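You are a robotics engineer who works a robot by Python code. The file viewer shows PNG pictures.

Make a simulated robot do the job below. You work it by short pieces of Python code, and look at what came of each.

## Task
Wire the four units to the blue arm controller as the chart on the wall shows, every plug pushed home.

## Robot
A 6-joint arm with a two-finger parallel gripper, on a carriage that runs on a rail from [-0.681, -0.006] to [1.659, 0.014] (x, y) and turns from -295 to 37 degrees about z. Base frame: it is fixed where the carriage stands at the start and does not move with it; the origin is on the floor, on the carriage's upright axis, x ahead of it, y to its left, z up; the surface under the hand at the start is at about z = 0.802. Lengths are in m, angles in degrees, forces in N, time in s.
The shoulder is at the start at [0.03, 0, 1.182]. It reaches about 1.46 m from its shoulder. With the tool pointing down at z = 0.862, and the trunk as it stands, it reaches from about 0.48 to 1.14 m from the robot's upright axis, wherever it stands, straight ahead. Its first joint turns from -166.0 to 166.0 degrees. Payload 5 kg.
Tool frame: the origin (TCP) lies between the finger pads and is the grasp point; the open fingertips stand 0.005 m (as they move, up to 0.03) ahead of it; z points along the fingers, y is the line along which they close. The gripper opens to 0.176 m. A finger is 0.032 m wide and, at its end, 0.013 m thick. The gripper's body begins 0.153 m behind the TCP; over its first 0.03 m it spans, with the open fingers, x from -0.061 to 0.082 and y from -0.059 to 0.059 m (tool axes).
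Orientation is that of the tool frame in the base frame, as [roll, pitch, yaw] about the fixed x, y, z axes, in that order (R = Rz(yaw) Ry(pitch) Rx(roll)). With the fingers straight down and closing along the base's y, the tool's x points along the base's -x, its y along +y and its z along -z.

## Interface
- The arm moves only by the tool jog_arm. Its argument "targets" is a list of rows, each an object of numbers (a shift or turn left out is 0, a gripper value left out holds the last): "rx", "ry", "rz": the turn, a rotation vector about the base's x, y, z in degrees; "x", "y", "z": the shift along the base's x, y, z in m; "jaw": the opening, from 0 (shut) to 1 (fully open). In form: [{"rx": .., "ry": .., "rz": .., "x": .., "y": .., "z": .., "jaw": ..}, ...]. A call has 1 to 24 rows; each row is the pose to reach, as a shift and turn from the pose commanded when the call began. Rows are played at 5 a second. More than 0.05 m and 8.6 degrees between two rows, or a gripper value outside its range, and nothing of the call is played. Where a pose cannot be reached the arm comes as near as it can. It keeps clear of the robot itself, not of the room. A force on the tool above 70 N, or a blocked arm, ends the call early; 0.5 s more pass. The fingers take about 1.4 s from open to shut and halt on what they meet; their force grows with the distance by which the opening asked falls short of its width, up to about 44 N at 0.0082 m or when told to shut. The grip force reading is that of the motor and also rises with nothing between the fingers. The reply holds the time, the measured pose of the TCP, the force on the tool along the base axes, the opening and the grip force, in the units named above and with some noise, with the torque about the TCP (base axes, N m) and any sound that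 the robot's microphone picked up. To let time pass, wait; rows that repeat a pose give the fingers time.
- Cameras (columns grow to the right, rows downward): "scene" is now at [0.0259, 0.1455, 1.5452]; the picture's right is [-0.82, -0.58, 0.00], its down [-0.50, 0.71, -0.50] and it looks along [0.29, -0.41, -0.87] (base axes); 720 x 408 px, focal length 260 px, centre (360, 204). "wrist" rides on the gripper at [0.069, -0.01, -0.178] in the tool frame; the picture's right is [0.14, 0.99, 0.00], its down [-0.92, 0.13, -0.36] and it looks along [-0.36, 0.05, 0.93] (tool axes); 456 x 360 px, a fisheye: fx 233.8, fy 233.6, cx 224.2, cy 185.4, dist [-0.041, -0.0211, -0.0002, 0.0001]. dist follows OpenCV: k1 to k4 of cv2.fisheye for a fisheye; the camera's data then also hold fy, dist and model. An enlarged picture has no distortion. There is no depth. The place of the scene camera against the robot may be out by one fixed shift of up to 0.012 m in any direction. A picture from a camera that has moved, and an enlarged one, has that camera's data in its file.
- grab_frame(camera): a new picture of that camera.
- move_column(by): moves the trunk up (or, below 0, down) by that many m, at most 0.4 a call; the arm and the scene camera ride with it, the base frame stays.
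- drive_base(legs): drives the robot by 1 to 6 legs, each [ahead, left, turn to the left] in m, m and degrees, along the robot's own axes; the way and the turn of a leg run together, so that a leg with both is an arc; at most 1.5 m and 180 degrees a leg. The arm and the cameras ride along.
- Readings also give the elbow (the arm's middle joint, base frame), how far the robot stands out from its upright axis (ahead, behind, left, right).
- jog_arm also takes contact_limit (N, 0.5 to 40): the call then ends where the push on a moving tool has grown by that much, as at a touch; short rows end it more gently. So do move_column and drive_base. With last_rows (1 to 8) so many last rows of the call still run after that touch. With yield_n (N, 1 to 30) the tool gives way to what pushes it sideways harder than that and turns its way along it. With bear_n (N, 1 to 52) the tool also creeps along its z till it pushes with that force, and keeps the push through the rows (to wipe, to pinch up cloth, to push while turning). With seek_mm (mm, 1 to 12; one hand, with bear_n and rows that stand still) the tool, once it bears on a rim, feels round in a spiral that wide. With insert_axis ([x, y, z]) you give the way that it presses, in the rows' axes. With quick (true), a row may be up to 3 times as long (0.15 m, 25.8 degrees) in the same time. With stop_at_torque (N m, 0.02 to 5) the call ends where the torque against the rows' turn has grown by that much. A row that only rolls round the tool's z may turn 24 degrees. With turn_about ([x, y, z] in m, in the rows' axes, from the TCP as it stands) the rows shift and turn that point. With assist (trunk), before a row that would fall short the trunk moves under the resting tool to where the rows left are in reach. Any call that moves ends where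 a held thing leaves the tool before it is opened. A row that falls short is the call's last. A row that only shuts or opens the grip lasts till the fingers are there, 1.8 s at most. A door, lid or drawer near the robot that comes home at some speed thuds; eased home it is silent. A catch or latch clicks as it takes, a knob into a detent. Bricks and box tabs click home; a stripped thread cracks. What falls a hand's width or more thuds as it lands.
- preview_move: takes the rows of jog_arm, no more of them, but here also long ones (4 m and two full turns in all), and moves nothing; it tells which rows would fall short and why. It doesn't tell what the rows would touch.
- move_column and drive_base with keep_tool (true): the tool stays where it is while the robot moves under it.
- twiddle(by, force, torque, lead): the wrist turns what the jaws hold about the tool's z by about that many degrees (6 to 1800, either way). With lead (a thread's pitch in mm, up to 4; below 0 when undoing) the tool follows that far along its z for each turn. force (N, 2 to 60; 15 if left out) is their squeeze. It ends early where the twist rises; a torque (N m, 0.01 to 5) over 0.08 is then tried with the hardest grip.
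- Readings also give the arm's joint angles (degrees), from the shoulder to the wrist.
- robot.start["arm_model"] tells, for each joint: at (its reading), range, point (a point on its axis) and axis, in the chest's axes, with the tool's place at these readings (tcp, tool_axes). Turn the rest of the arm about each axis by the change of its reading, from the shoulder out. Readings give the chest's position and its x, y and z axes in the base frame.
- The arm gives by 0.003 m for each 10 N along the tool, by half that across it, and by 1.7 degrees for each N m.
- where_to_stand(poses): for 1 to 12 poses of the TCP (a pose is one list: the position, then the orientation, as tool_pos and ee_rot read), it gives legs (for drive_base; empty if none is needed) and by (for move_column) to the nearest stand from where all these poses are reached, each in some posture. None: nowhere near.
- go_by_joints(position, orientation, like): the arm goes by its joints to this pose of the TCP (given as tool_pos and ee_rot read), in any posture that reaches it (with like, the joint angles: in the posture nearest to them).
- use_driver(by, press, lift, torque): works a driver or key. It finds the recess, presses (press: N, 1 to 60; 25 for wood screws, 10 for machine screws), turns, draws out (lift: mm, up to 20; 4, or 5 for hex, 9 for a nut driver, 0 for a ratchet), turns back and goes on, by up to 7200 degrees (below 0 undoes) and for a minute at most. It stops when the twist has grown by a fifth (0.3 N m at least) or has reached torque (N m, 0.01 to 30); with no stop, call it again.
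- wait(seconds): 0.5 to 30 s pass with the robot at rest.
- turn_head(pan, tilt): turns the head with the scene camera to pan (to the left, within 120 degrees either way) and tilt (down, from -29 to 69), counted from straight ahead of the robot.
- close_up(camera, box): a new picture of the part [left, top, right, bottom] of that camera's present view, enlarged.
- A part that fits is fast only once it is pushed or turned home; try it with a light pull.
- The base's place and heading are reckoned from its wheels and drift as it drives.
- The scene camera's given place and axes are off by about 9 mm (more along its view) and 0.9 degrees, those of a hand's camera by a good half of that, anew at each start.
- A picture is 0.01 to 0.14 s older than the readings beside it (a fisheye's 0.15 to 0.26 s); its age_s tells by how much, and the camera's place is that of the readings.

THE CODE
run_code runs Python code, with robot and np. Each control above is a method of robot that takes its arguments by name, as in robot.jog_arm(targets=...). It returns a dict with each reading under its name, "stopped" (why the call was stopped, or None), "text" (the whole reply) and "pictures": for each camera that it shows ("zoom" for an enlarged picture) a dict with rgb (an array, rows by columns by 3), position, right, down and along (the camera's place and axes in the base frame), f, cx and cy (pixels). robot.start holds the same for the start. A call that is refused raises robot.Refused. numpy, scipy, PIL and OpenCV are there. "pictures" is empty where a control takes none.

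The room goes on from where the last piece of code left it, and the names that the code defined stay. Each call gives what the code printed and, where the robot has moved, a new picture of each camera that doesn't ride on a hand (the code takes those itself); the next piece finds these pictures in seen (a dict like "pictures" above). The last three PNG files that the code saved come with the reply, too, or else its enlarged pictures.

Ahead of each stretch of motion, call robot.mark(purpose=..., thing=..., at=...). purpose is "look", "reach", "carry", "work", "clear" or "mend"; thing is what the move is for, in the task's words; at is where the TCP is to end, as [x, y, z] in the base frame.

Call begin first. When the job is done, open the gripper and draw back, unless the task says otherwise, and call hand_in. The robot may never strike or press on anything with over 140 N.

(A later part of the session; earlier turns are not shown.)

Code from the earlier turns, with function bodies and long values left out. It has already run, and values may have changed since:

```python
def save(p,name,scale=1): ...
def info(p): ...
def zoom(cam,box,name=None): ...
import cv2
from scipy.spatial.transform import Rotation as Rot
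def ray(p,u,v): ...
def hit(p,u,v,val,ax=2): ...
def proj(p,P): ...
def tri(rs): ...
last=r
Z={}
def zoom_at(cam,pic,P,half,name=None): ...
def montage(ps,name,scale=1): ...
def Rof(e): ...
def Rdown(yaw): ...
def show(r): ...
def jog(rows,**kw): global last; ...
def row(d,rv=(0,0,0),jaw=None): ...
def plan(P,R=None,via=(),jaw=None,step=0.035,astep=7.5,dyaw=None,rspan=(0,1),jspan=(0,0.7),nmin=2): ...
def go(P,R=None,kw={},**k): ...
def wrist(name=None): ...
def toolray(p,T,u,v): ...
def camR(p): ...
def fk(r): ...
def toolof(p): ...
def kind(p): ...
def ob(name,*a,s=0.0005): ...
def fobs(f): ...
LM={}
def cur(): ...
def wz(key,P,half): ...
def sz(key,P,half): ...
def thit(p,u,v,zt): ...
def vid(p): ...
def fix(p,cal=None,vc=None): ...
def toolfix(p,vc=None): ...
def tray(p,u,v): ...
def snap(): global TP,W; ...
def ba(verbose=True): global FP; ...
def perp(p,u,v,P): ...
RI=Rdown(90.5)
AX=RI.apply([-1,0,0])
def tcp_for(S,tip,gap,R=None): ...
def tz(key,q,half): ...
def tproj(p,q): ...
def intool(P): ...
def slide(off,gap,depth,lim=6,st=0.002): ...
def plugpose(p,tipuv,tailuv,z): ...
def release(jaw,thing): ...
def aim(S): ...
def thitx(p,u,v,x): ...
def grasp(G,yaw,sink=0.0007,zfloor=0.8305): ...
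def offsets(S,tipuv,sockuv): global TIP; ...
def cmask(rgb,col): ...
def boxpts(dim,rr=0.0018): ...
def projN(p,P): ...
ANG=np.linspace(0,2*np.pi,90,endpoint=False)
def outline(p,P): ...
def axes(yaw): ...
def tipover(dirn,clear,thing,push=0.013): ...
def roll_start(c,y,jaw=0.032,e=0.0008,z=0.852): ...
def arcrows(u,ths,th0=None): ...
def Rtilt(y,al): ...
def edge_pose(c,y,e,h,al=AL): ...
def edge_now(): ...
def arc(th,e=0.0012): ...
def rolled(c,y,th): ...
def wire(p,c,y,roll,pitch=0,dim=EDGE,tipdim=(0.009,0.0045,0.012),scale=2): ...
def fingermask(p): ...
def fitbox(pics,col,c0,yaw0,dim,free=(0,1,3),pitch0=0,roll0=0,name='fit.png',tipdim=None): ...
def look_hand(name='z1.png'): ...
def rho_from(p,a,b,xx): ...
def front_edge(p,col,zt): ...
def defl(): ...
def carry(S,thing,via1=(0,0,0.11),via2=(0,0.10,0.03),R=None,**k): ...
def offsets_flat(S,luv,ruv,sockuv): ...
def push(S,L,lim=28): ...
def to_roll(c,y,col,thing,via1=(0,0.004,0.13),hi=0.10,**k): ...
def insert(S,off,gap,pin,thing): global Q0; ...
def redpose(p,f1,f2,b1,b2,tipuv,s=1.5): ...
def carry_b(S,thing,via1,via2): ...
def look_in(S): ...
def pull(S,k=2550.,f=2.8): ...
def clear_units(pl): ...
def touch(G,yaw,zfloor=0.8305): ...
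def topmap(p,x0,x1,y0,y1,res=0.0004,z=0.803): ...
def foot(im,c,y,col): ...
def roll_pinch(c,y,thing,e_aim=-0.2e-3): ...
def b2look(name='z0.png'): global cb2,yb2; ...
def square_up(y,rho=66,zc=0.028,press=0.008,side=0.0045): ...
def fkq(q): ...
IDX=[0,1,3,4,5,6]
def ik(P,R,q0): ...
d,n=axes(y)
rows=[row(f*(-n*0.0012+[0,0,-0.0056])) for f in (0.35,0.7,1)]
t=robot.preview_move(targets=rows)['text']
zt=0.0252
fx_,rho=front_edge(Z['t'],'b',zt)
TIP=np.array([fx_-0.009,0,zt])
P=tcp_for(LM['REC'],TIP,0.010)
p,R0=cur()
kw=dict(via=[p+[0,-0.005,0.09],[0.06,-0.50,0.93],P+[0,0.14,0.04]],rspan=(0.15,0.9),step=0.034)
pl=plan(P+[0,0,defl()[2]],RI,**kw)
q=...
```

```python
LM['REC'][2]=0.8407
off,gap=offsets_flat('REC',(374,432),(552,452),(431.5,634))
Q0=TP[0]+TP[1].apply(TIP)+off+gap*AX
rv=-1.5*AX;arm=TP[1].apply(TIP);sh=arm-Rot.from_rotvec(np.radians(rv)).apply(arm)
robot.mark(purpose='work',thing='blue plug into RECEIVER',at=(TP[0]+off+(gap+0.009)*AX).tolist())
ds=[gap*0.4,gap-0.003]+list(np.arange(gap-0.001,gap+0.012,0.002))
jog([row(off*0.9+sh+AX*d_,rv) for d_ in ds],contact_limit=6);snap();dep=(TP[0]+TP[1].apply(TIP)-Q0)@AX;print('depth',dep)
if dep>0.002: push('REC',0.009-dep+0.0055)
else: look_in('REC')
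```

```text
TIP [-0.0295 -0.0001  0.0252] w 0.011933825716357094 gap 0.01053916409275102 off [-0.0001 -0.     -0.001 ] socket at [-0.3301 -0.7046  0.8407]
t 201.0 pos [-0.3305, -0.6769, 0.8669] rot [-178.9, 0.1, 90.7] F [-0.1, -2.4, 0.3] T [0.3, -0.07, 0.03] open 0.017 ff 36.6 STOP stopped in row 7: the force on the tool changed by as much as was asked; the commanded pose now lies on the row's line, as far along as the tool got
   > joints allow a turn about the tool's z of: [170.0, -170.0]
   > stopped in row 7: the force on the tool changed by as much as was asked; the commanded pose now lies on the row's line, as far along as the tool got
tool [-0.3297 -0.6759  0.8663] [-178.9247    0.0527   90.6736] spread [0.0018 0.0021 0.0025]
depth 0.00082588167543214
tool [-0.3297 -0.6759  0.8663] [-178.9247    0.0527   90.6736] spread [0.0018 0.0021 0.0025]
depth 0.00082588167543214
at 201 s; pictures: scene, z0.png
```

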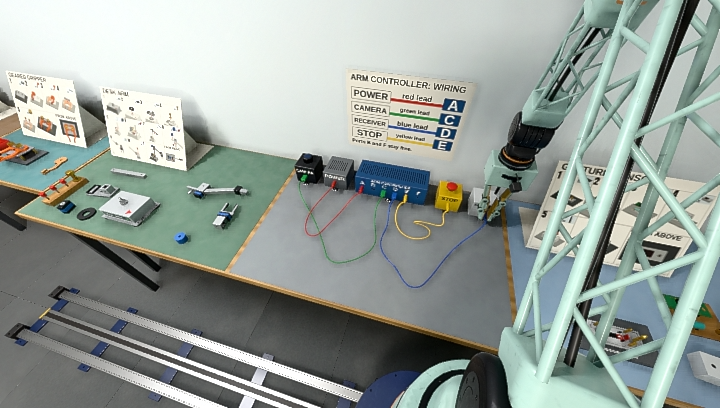

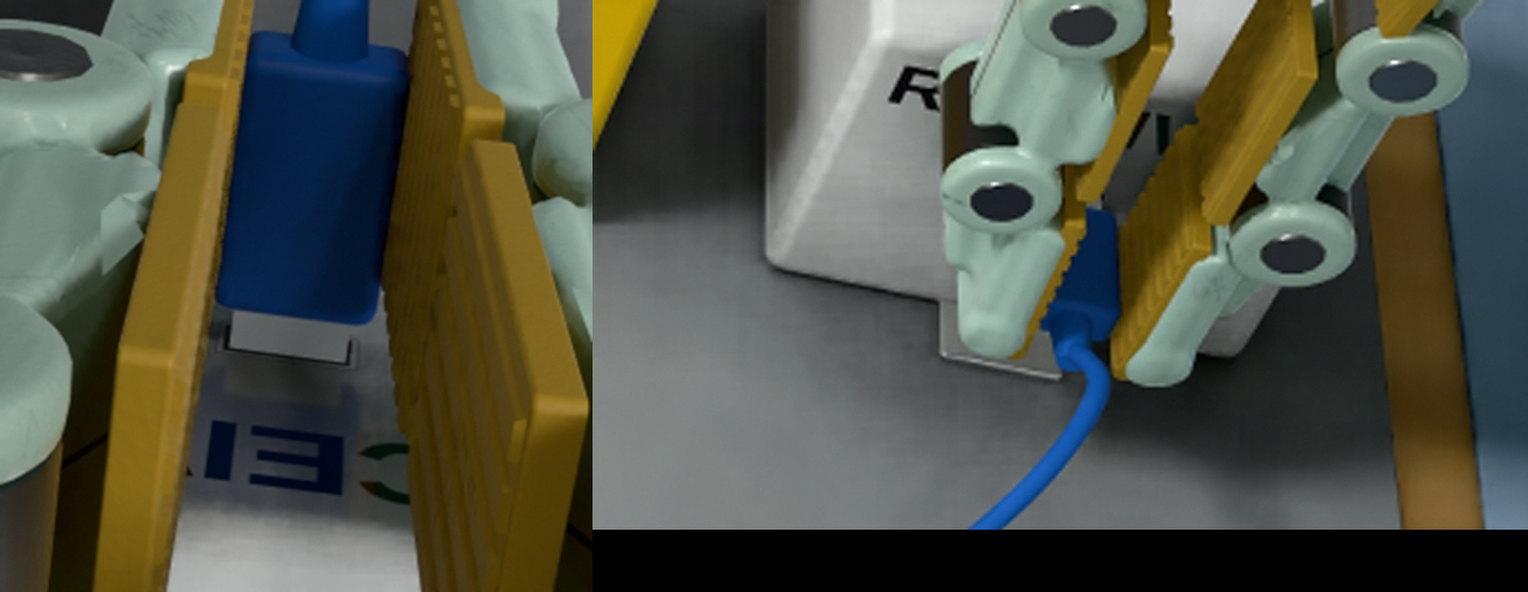

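```python
push('REC',0.0115)
```

```text
t 202.4 pos [-0.3283, -0.6828, 0.8664] rot [-178.8, -0.4, 90.6] F [-0.2, 10.8, 0.6] T [0.44, -0.02, 0.0] open 0.017 ff 36.7  
   > joints allow a turn about the tool's z of: [170.0, -170.0]
   > heard: snap
tool [-0.3293 -0.682   0.8661] [-178.7822   -0.4184   90.5389] spread [0.0023 0.0014 0.0013]
depth 0.006712385500963661
at 202 s; pictures: scene, z0.png
```

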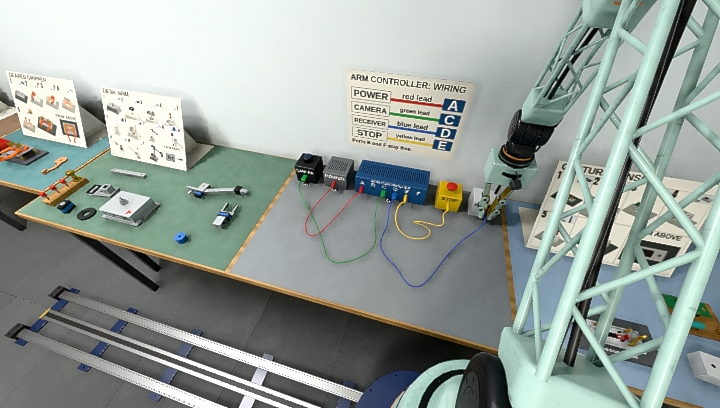

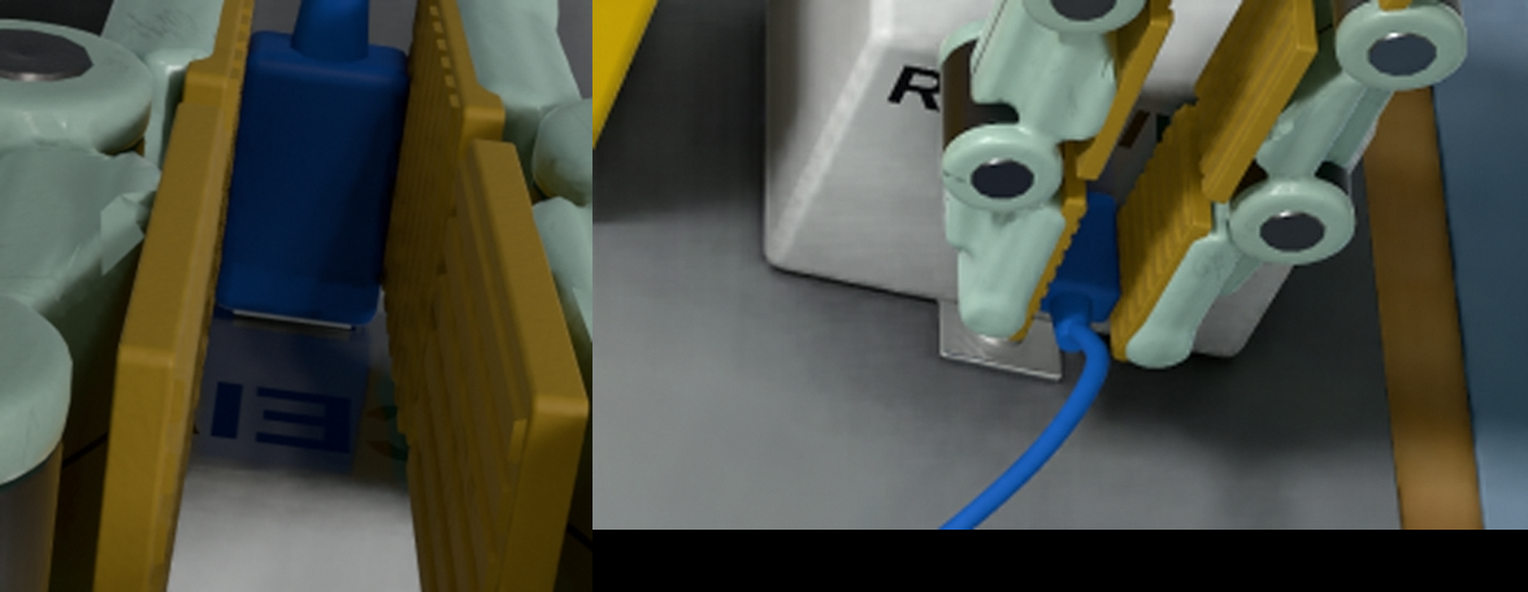

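```python
tz('r0',TIP+[0.004,0,0],16)
arm=TP[1].apply(TIP);rows=[]
for f in (0.34,0.67,1):
    rv=np.array([0.2*f,0,0]);rows.append(row(AX*0.0045*f+arm-Rot.from_rotvec(np.radians(rv)).apply(arm),rv))
jog(rows,contact_limit=18);look_in('REC');tz('r1',TIP+[0.004,0,0],16);montage([Z['r0'],Z['r1']],'z1.png',1.5)
```

```text
t 203.2 pos [-0.3282, -0.6831, 0.8666] rot [-178.7, -0.9, 90.4] F [0.0, 25.1, 6.2] T [0.56, -0.02, -0.06] open 0.017 ff 36.7  
   > joints allow a turn about the tool's z of: [170.0, -170.0]
tool [-0.3294 -0.682   0.8664] [-178.731    -0.9168   90.4159] spread [0.0023 0.0019 0.0007]
depth 0.006442393669590113
at 203 s; pictures: scene, z0.png, z1.png
```

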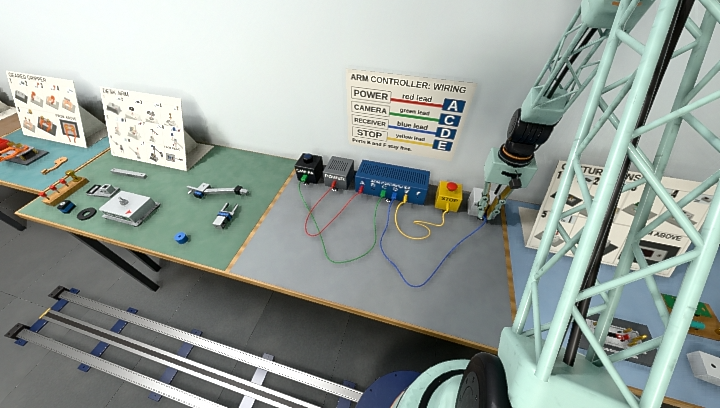

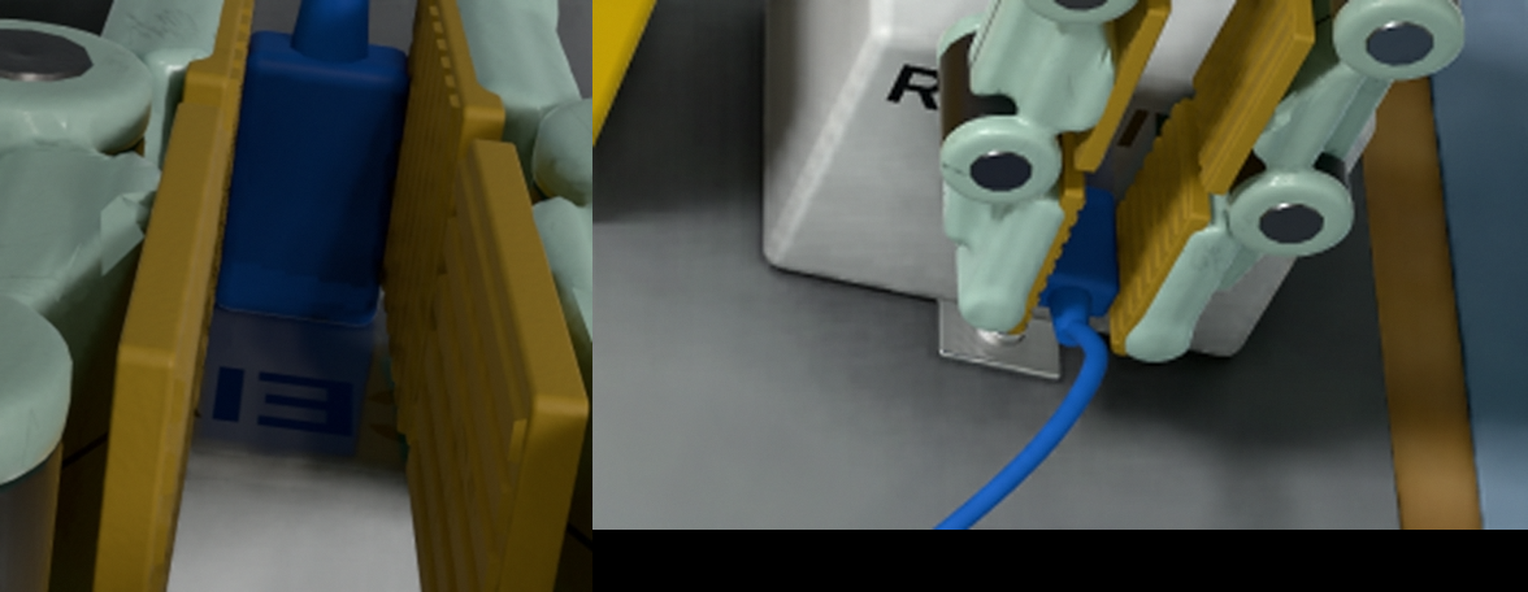

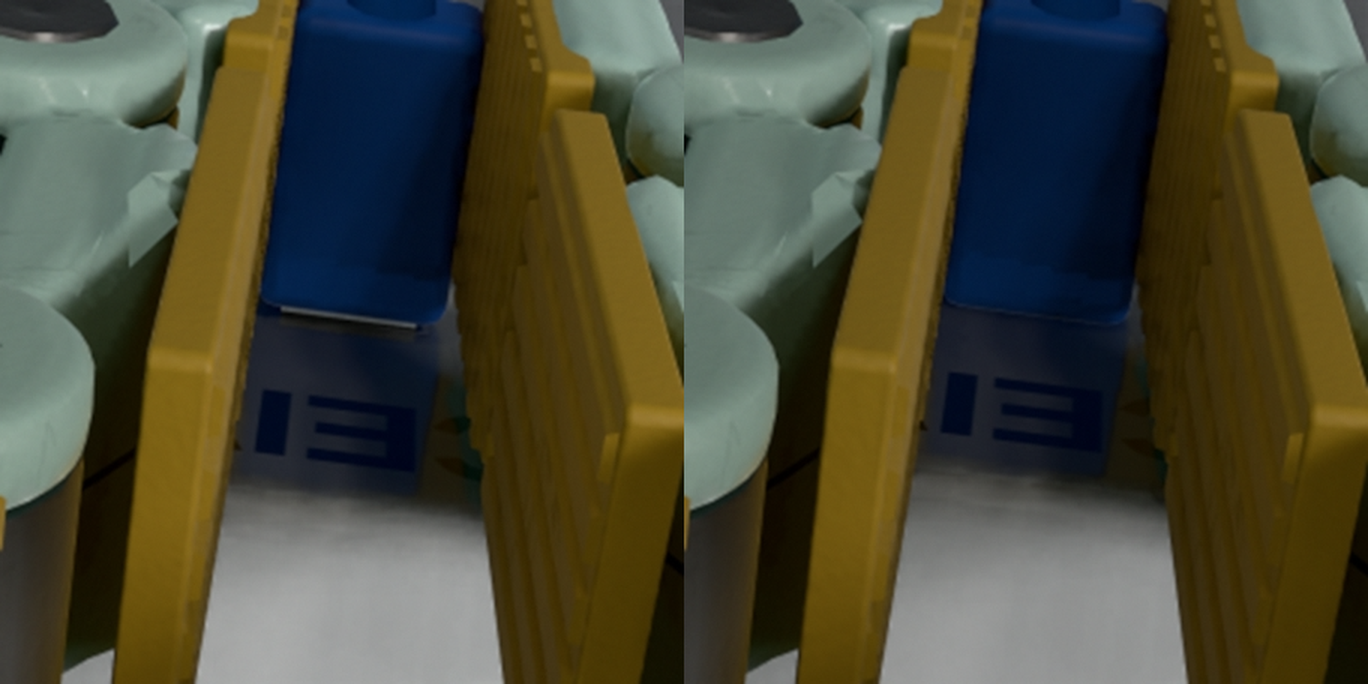

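```python
rows=[]
for f in (0.4,0.8,1,1):
    rv=np.array([-0.2*f,0,0]);rows.append(row(-AX*0.0098*f+arm-Rot.from_rotvec(np.radians(rv)).apply(arm),rv))
jog(rows);look_in('REC')
```

```text
t 204.1 pos [-0.3282, -0.6824, 0.866] rot [-178.8, 0.6, 90.7] F [0.2, 0.4, 2.5] T [-0.05, -0.03, -0.01] open 0.017 ff 36.5  
   > joints allow a turn about the tool's z of: [170.0, -170.0]
tool [-0.3286 -0.6819  0.8657] [-178.7781    0.4863   90.6242] spread [0.0011 0.001  0.0014]
depth 0.006977861784815399
at 204 s; pictures: scene, z0.png
```

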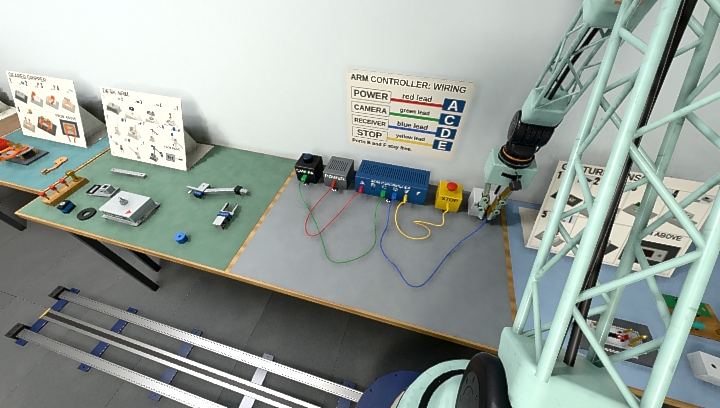

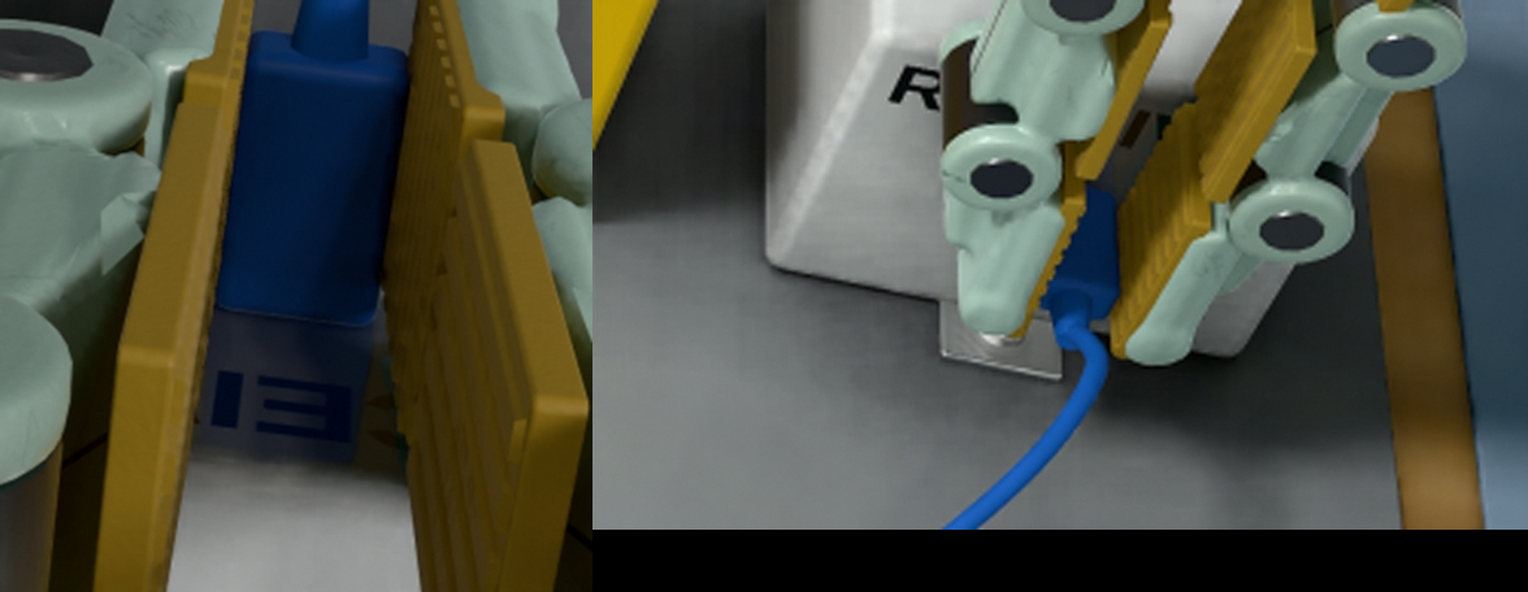

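```python
jog([row(-AX*0.0013)]*3);look_in('REC')
```

```text
t 204.9 pos [-0.3281, -0.6824, 0.866] rot [-178.7, 0.6, 90.6] F [-1.2, -4.5, 1.0] T [-0.04, 0.02, -0.05] open 0.017 ff 36.9  
   > mean force: [-1.4, -3.22, 0.32]
   > joints allow a turn about the tool's z of: [170.0, -170.0]
tool [-0.3289 -0.6816  0.8662] [-178.6773    0.5605   90.4795] spread [0.0013 0.0013 0.0013]
depth 0.006754103130437425
at 205 s; pictures: scene, z0.png
```

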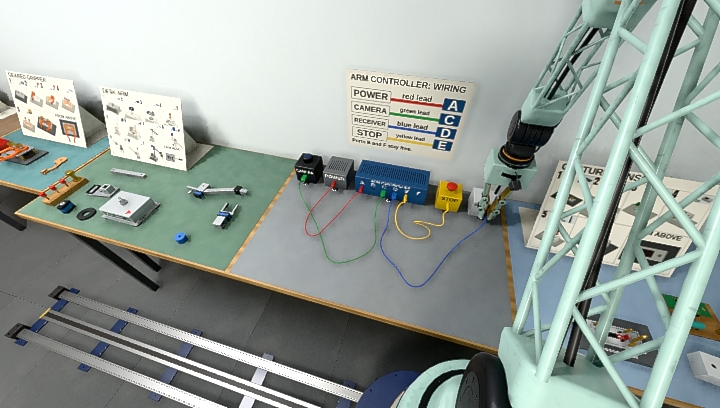

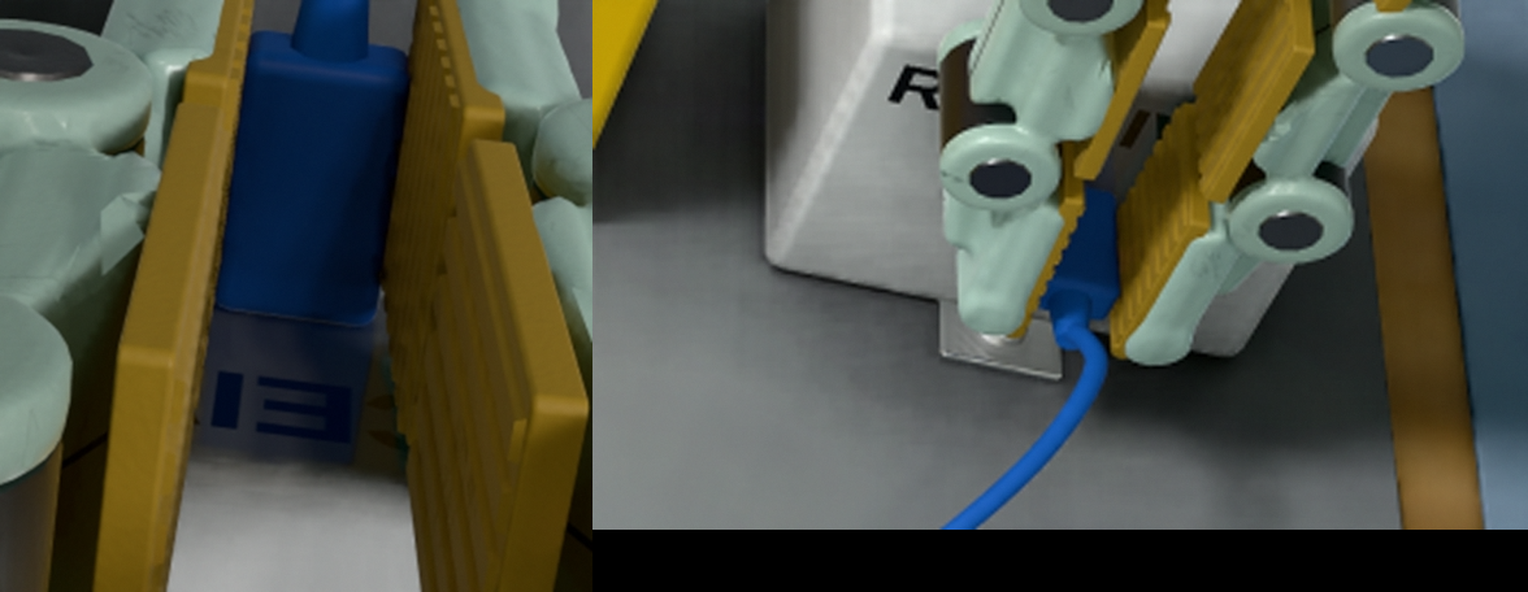

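```python
P=np.array([-0.30,-0.59,1.08])
robot.mark(purpose='clear',thing='blue plug in RECEIVER',at=P.tolist())
jog([row([0,0,0],jaw=0.032)]);p,_=cur()
go(P,RI,via=[p+[0,0.008,0.14]],jaw=0.11,jspan=(0.4,1),step=0.04)
snap()
sz('f1',[0.27,-0.68,0.84],45);sz('f2',[0.025,-0.68,0.84],45);sz('f3',[-0.265,-0.68,0.84],45)
save(Z['f1'],'z0.png',1.5);save(Z['f2'],'z1.png',1.5);save(Z['f3'],'z2.png',1.5)
```

```text
t 205.7 pos [-0.3309, -0.6803, 0.8662] rot [-178.6, 0.0, 90.5] F [-0.1, -0.3, -0.4] T [-0.03, -0.03, 0.0] open 0.0319 ff 0.0  
   > mean force: [-0.67, -1.65, -0.13]
   > joints allow a turn about the tool's z of: [170.0, -170.0]
rows 10
t 208.2 pos [-0.2993, -0.5885, 1.0804] rot [180.0, 0.4, 90.7] F [-0.1, -0.3, 0.1] T [0.02, -0.04, 0.02] open 0.1097 ff 0.1  
   > joints allow a turn about the tool's z of: [180.0, -160.0]
tool [-0.2987 -0.5891  1.0801] [-179.982     0.4279   90.6803] spread [0.0016 0.0014 0.0008]
at 208 s; pictures: scene, z0.png, z1.png, z2.png
```

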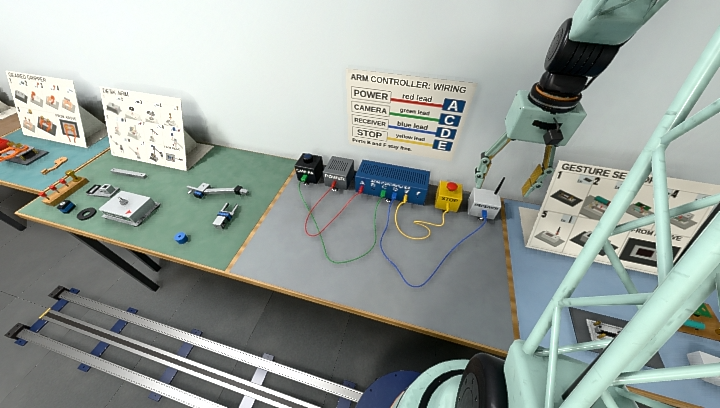

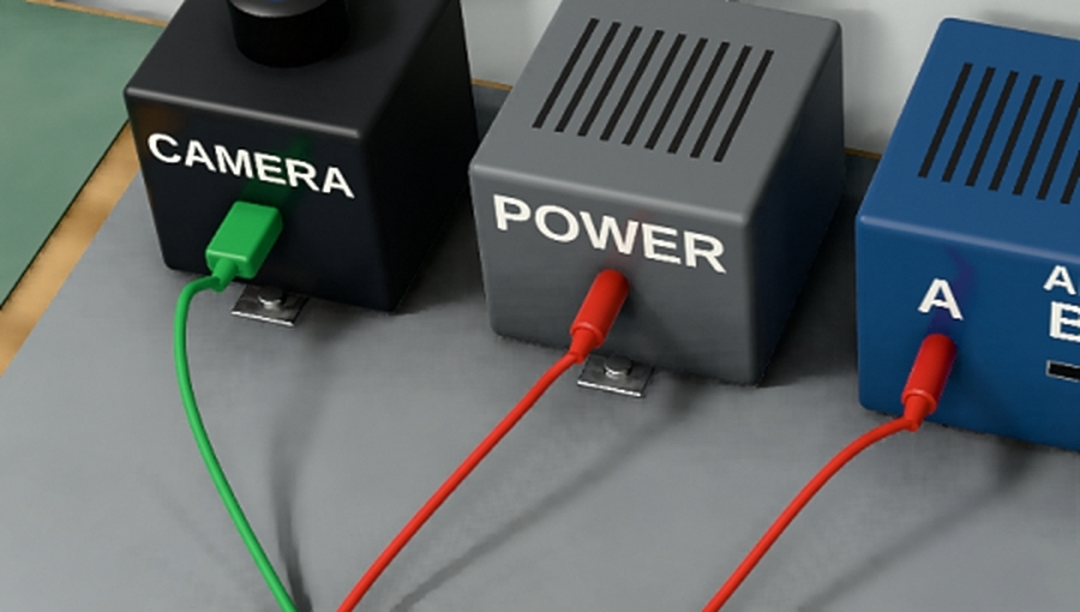

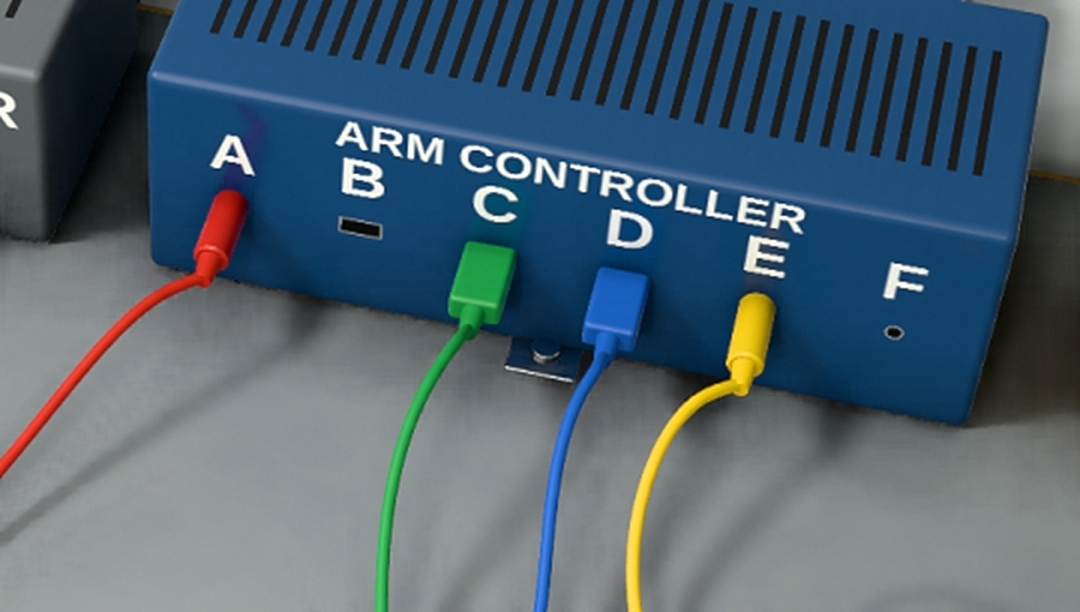

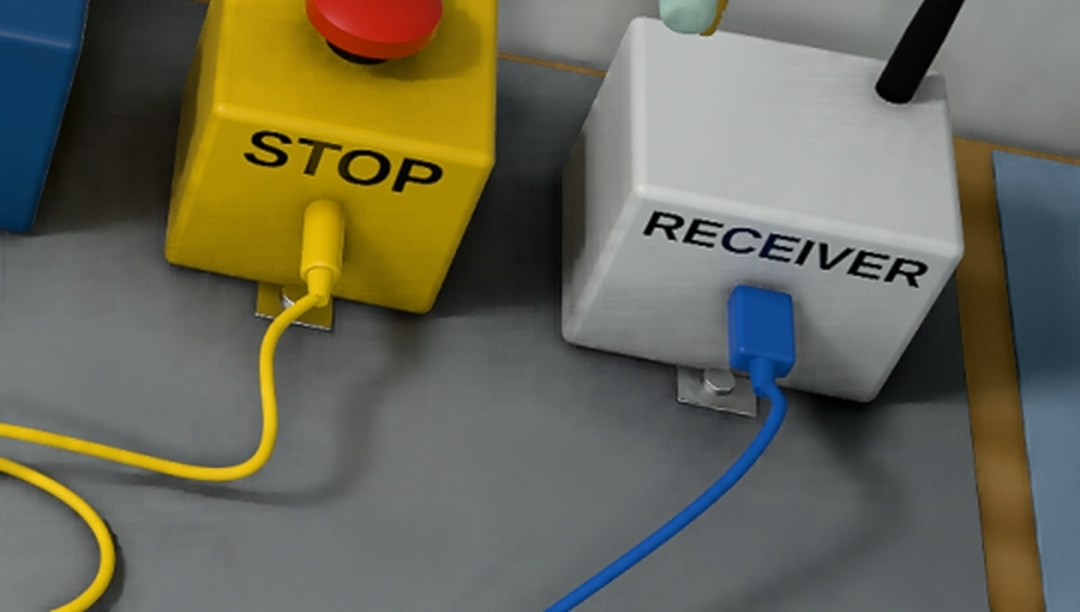

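```python
SK=dict(CAM=('left',161,238),POWER=('left',433,291),A=('ctl',107,227),C=('ctl',290,263),D=('ctl',384,282),E=('ctl',479,300),STOP=('right',178,230),REC=('right',491,291))
ims=[]
for k,(pk,u,v) in SK.items():
    S=hit(fix(Z[pk]),u,v,0.8403);z=sz('t2',S-AX*0.014,16);q=fix(z);im=z['rgb'].copy()
    if k in('CAM','C','D','REC'): Pp=S-AX*0.0136+Rof([0,0,-89.5]).apply(boxpts([0.0275,0.0172,0.01]))
    else: Pp=np.array([S-AX*l+0.006*np.array([np.cos(a),0,np.sin(a)]) for l in(0,0.0265) for a in ANG])
    cv2.polylines(im,[np.round((outline(q,Pp)-0.5)*16).astype(np.int32)],True,(255,0,255),1,cv2.LINE_AA,4);ims.append(im[40:370,210:510])
save(dict(rgb=np.vstack([np.hstack(ims[:4]),np.hstack(ims[4:])])),'z0.png')
montage([wz('t',LM[k]-AX*0.01,h) for k,h in(('REC',14),('STOP',14),('D',26))],'z1.png')
```

```text
at 208 s; pictures: z0.png, z1.png
```

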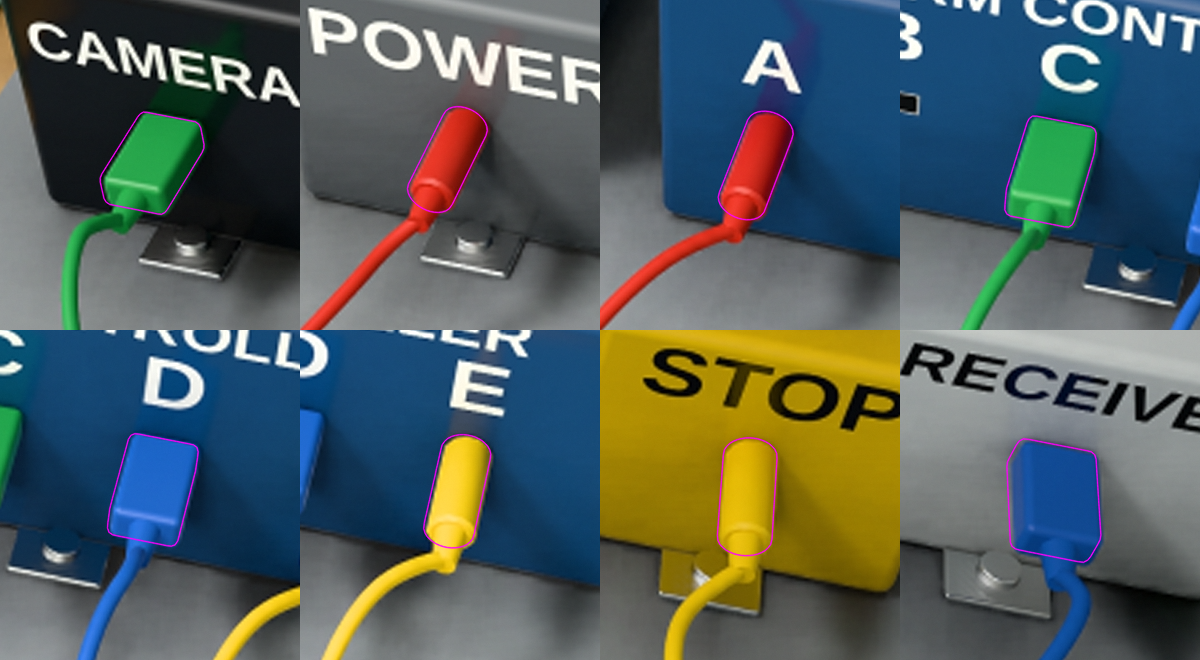

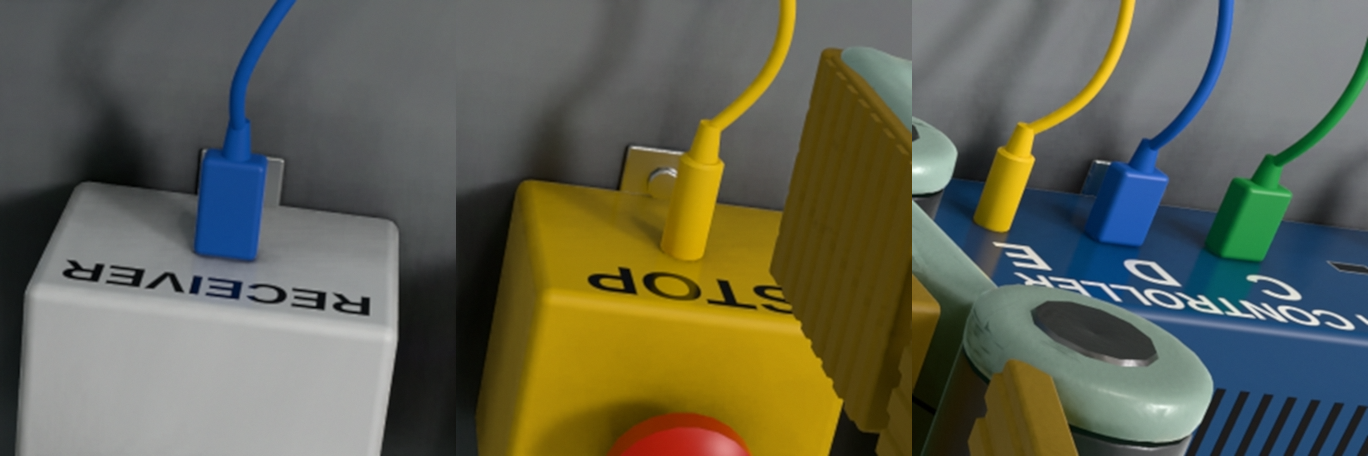

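Request:
hand_in()

```text
Handed in.
```

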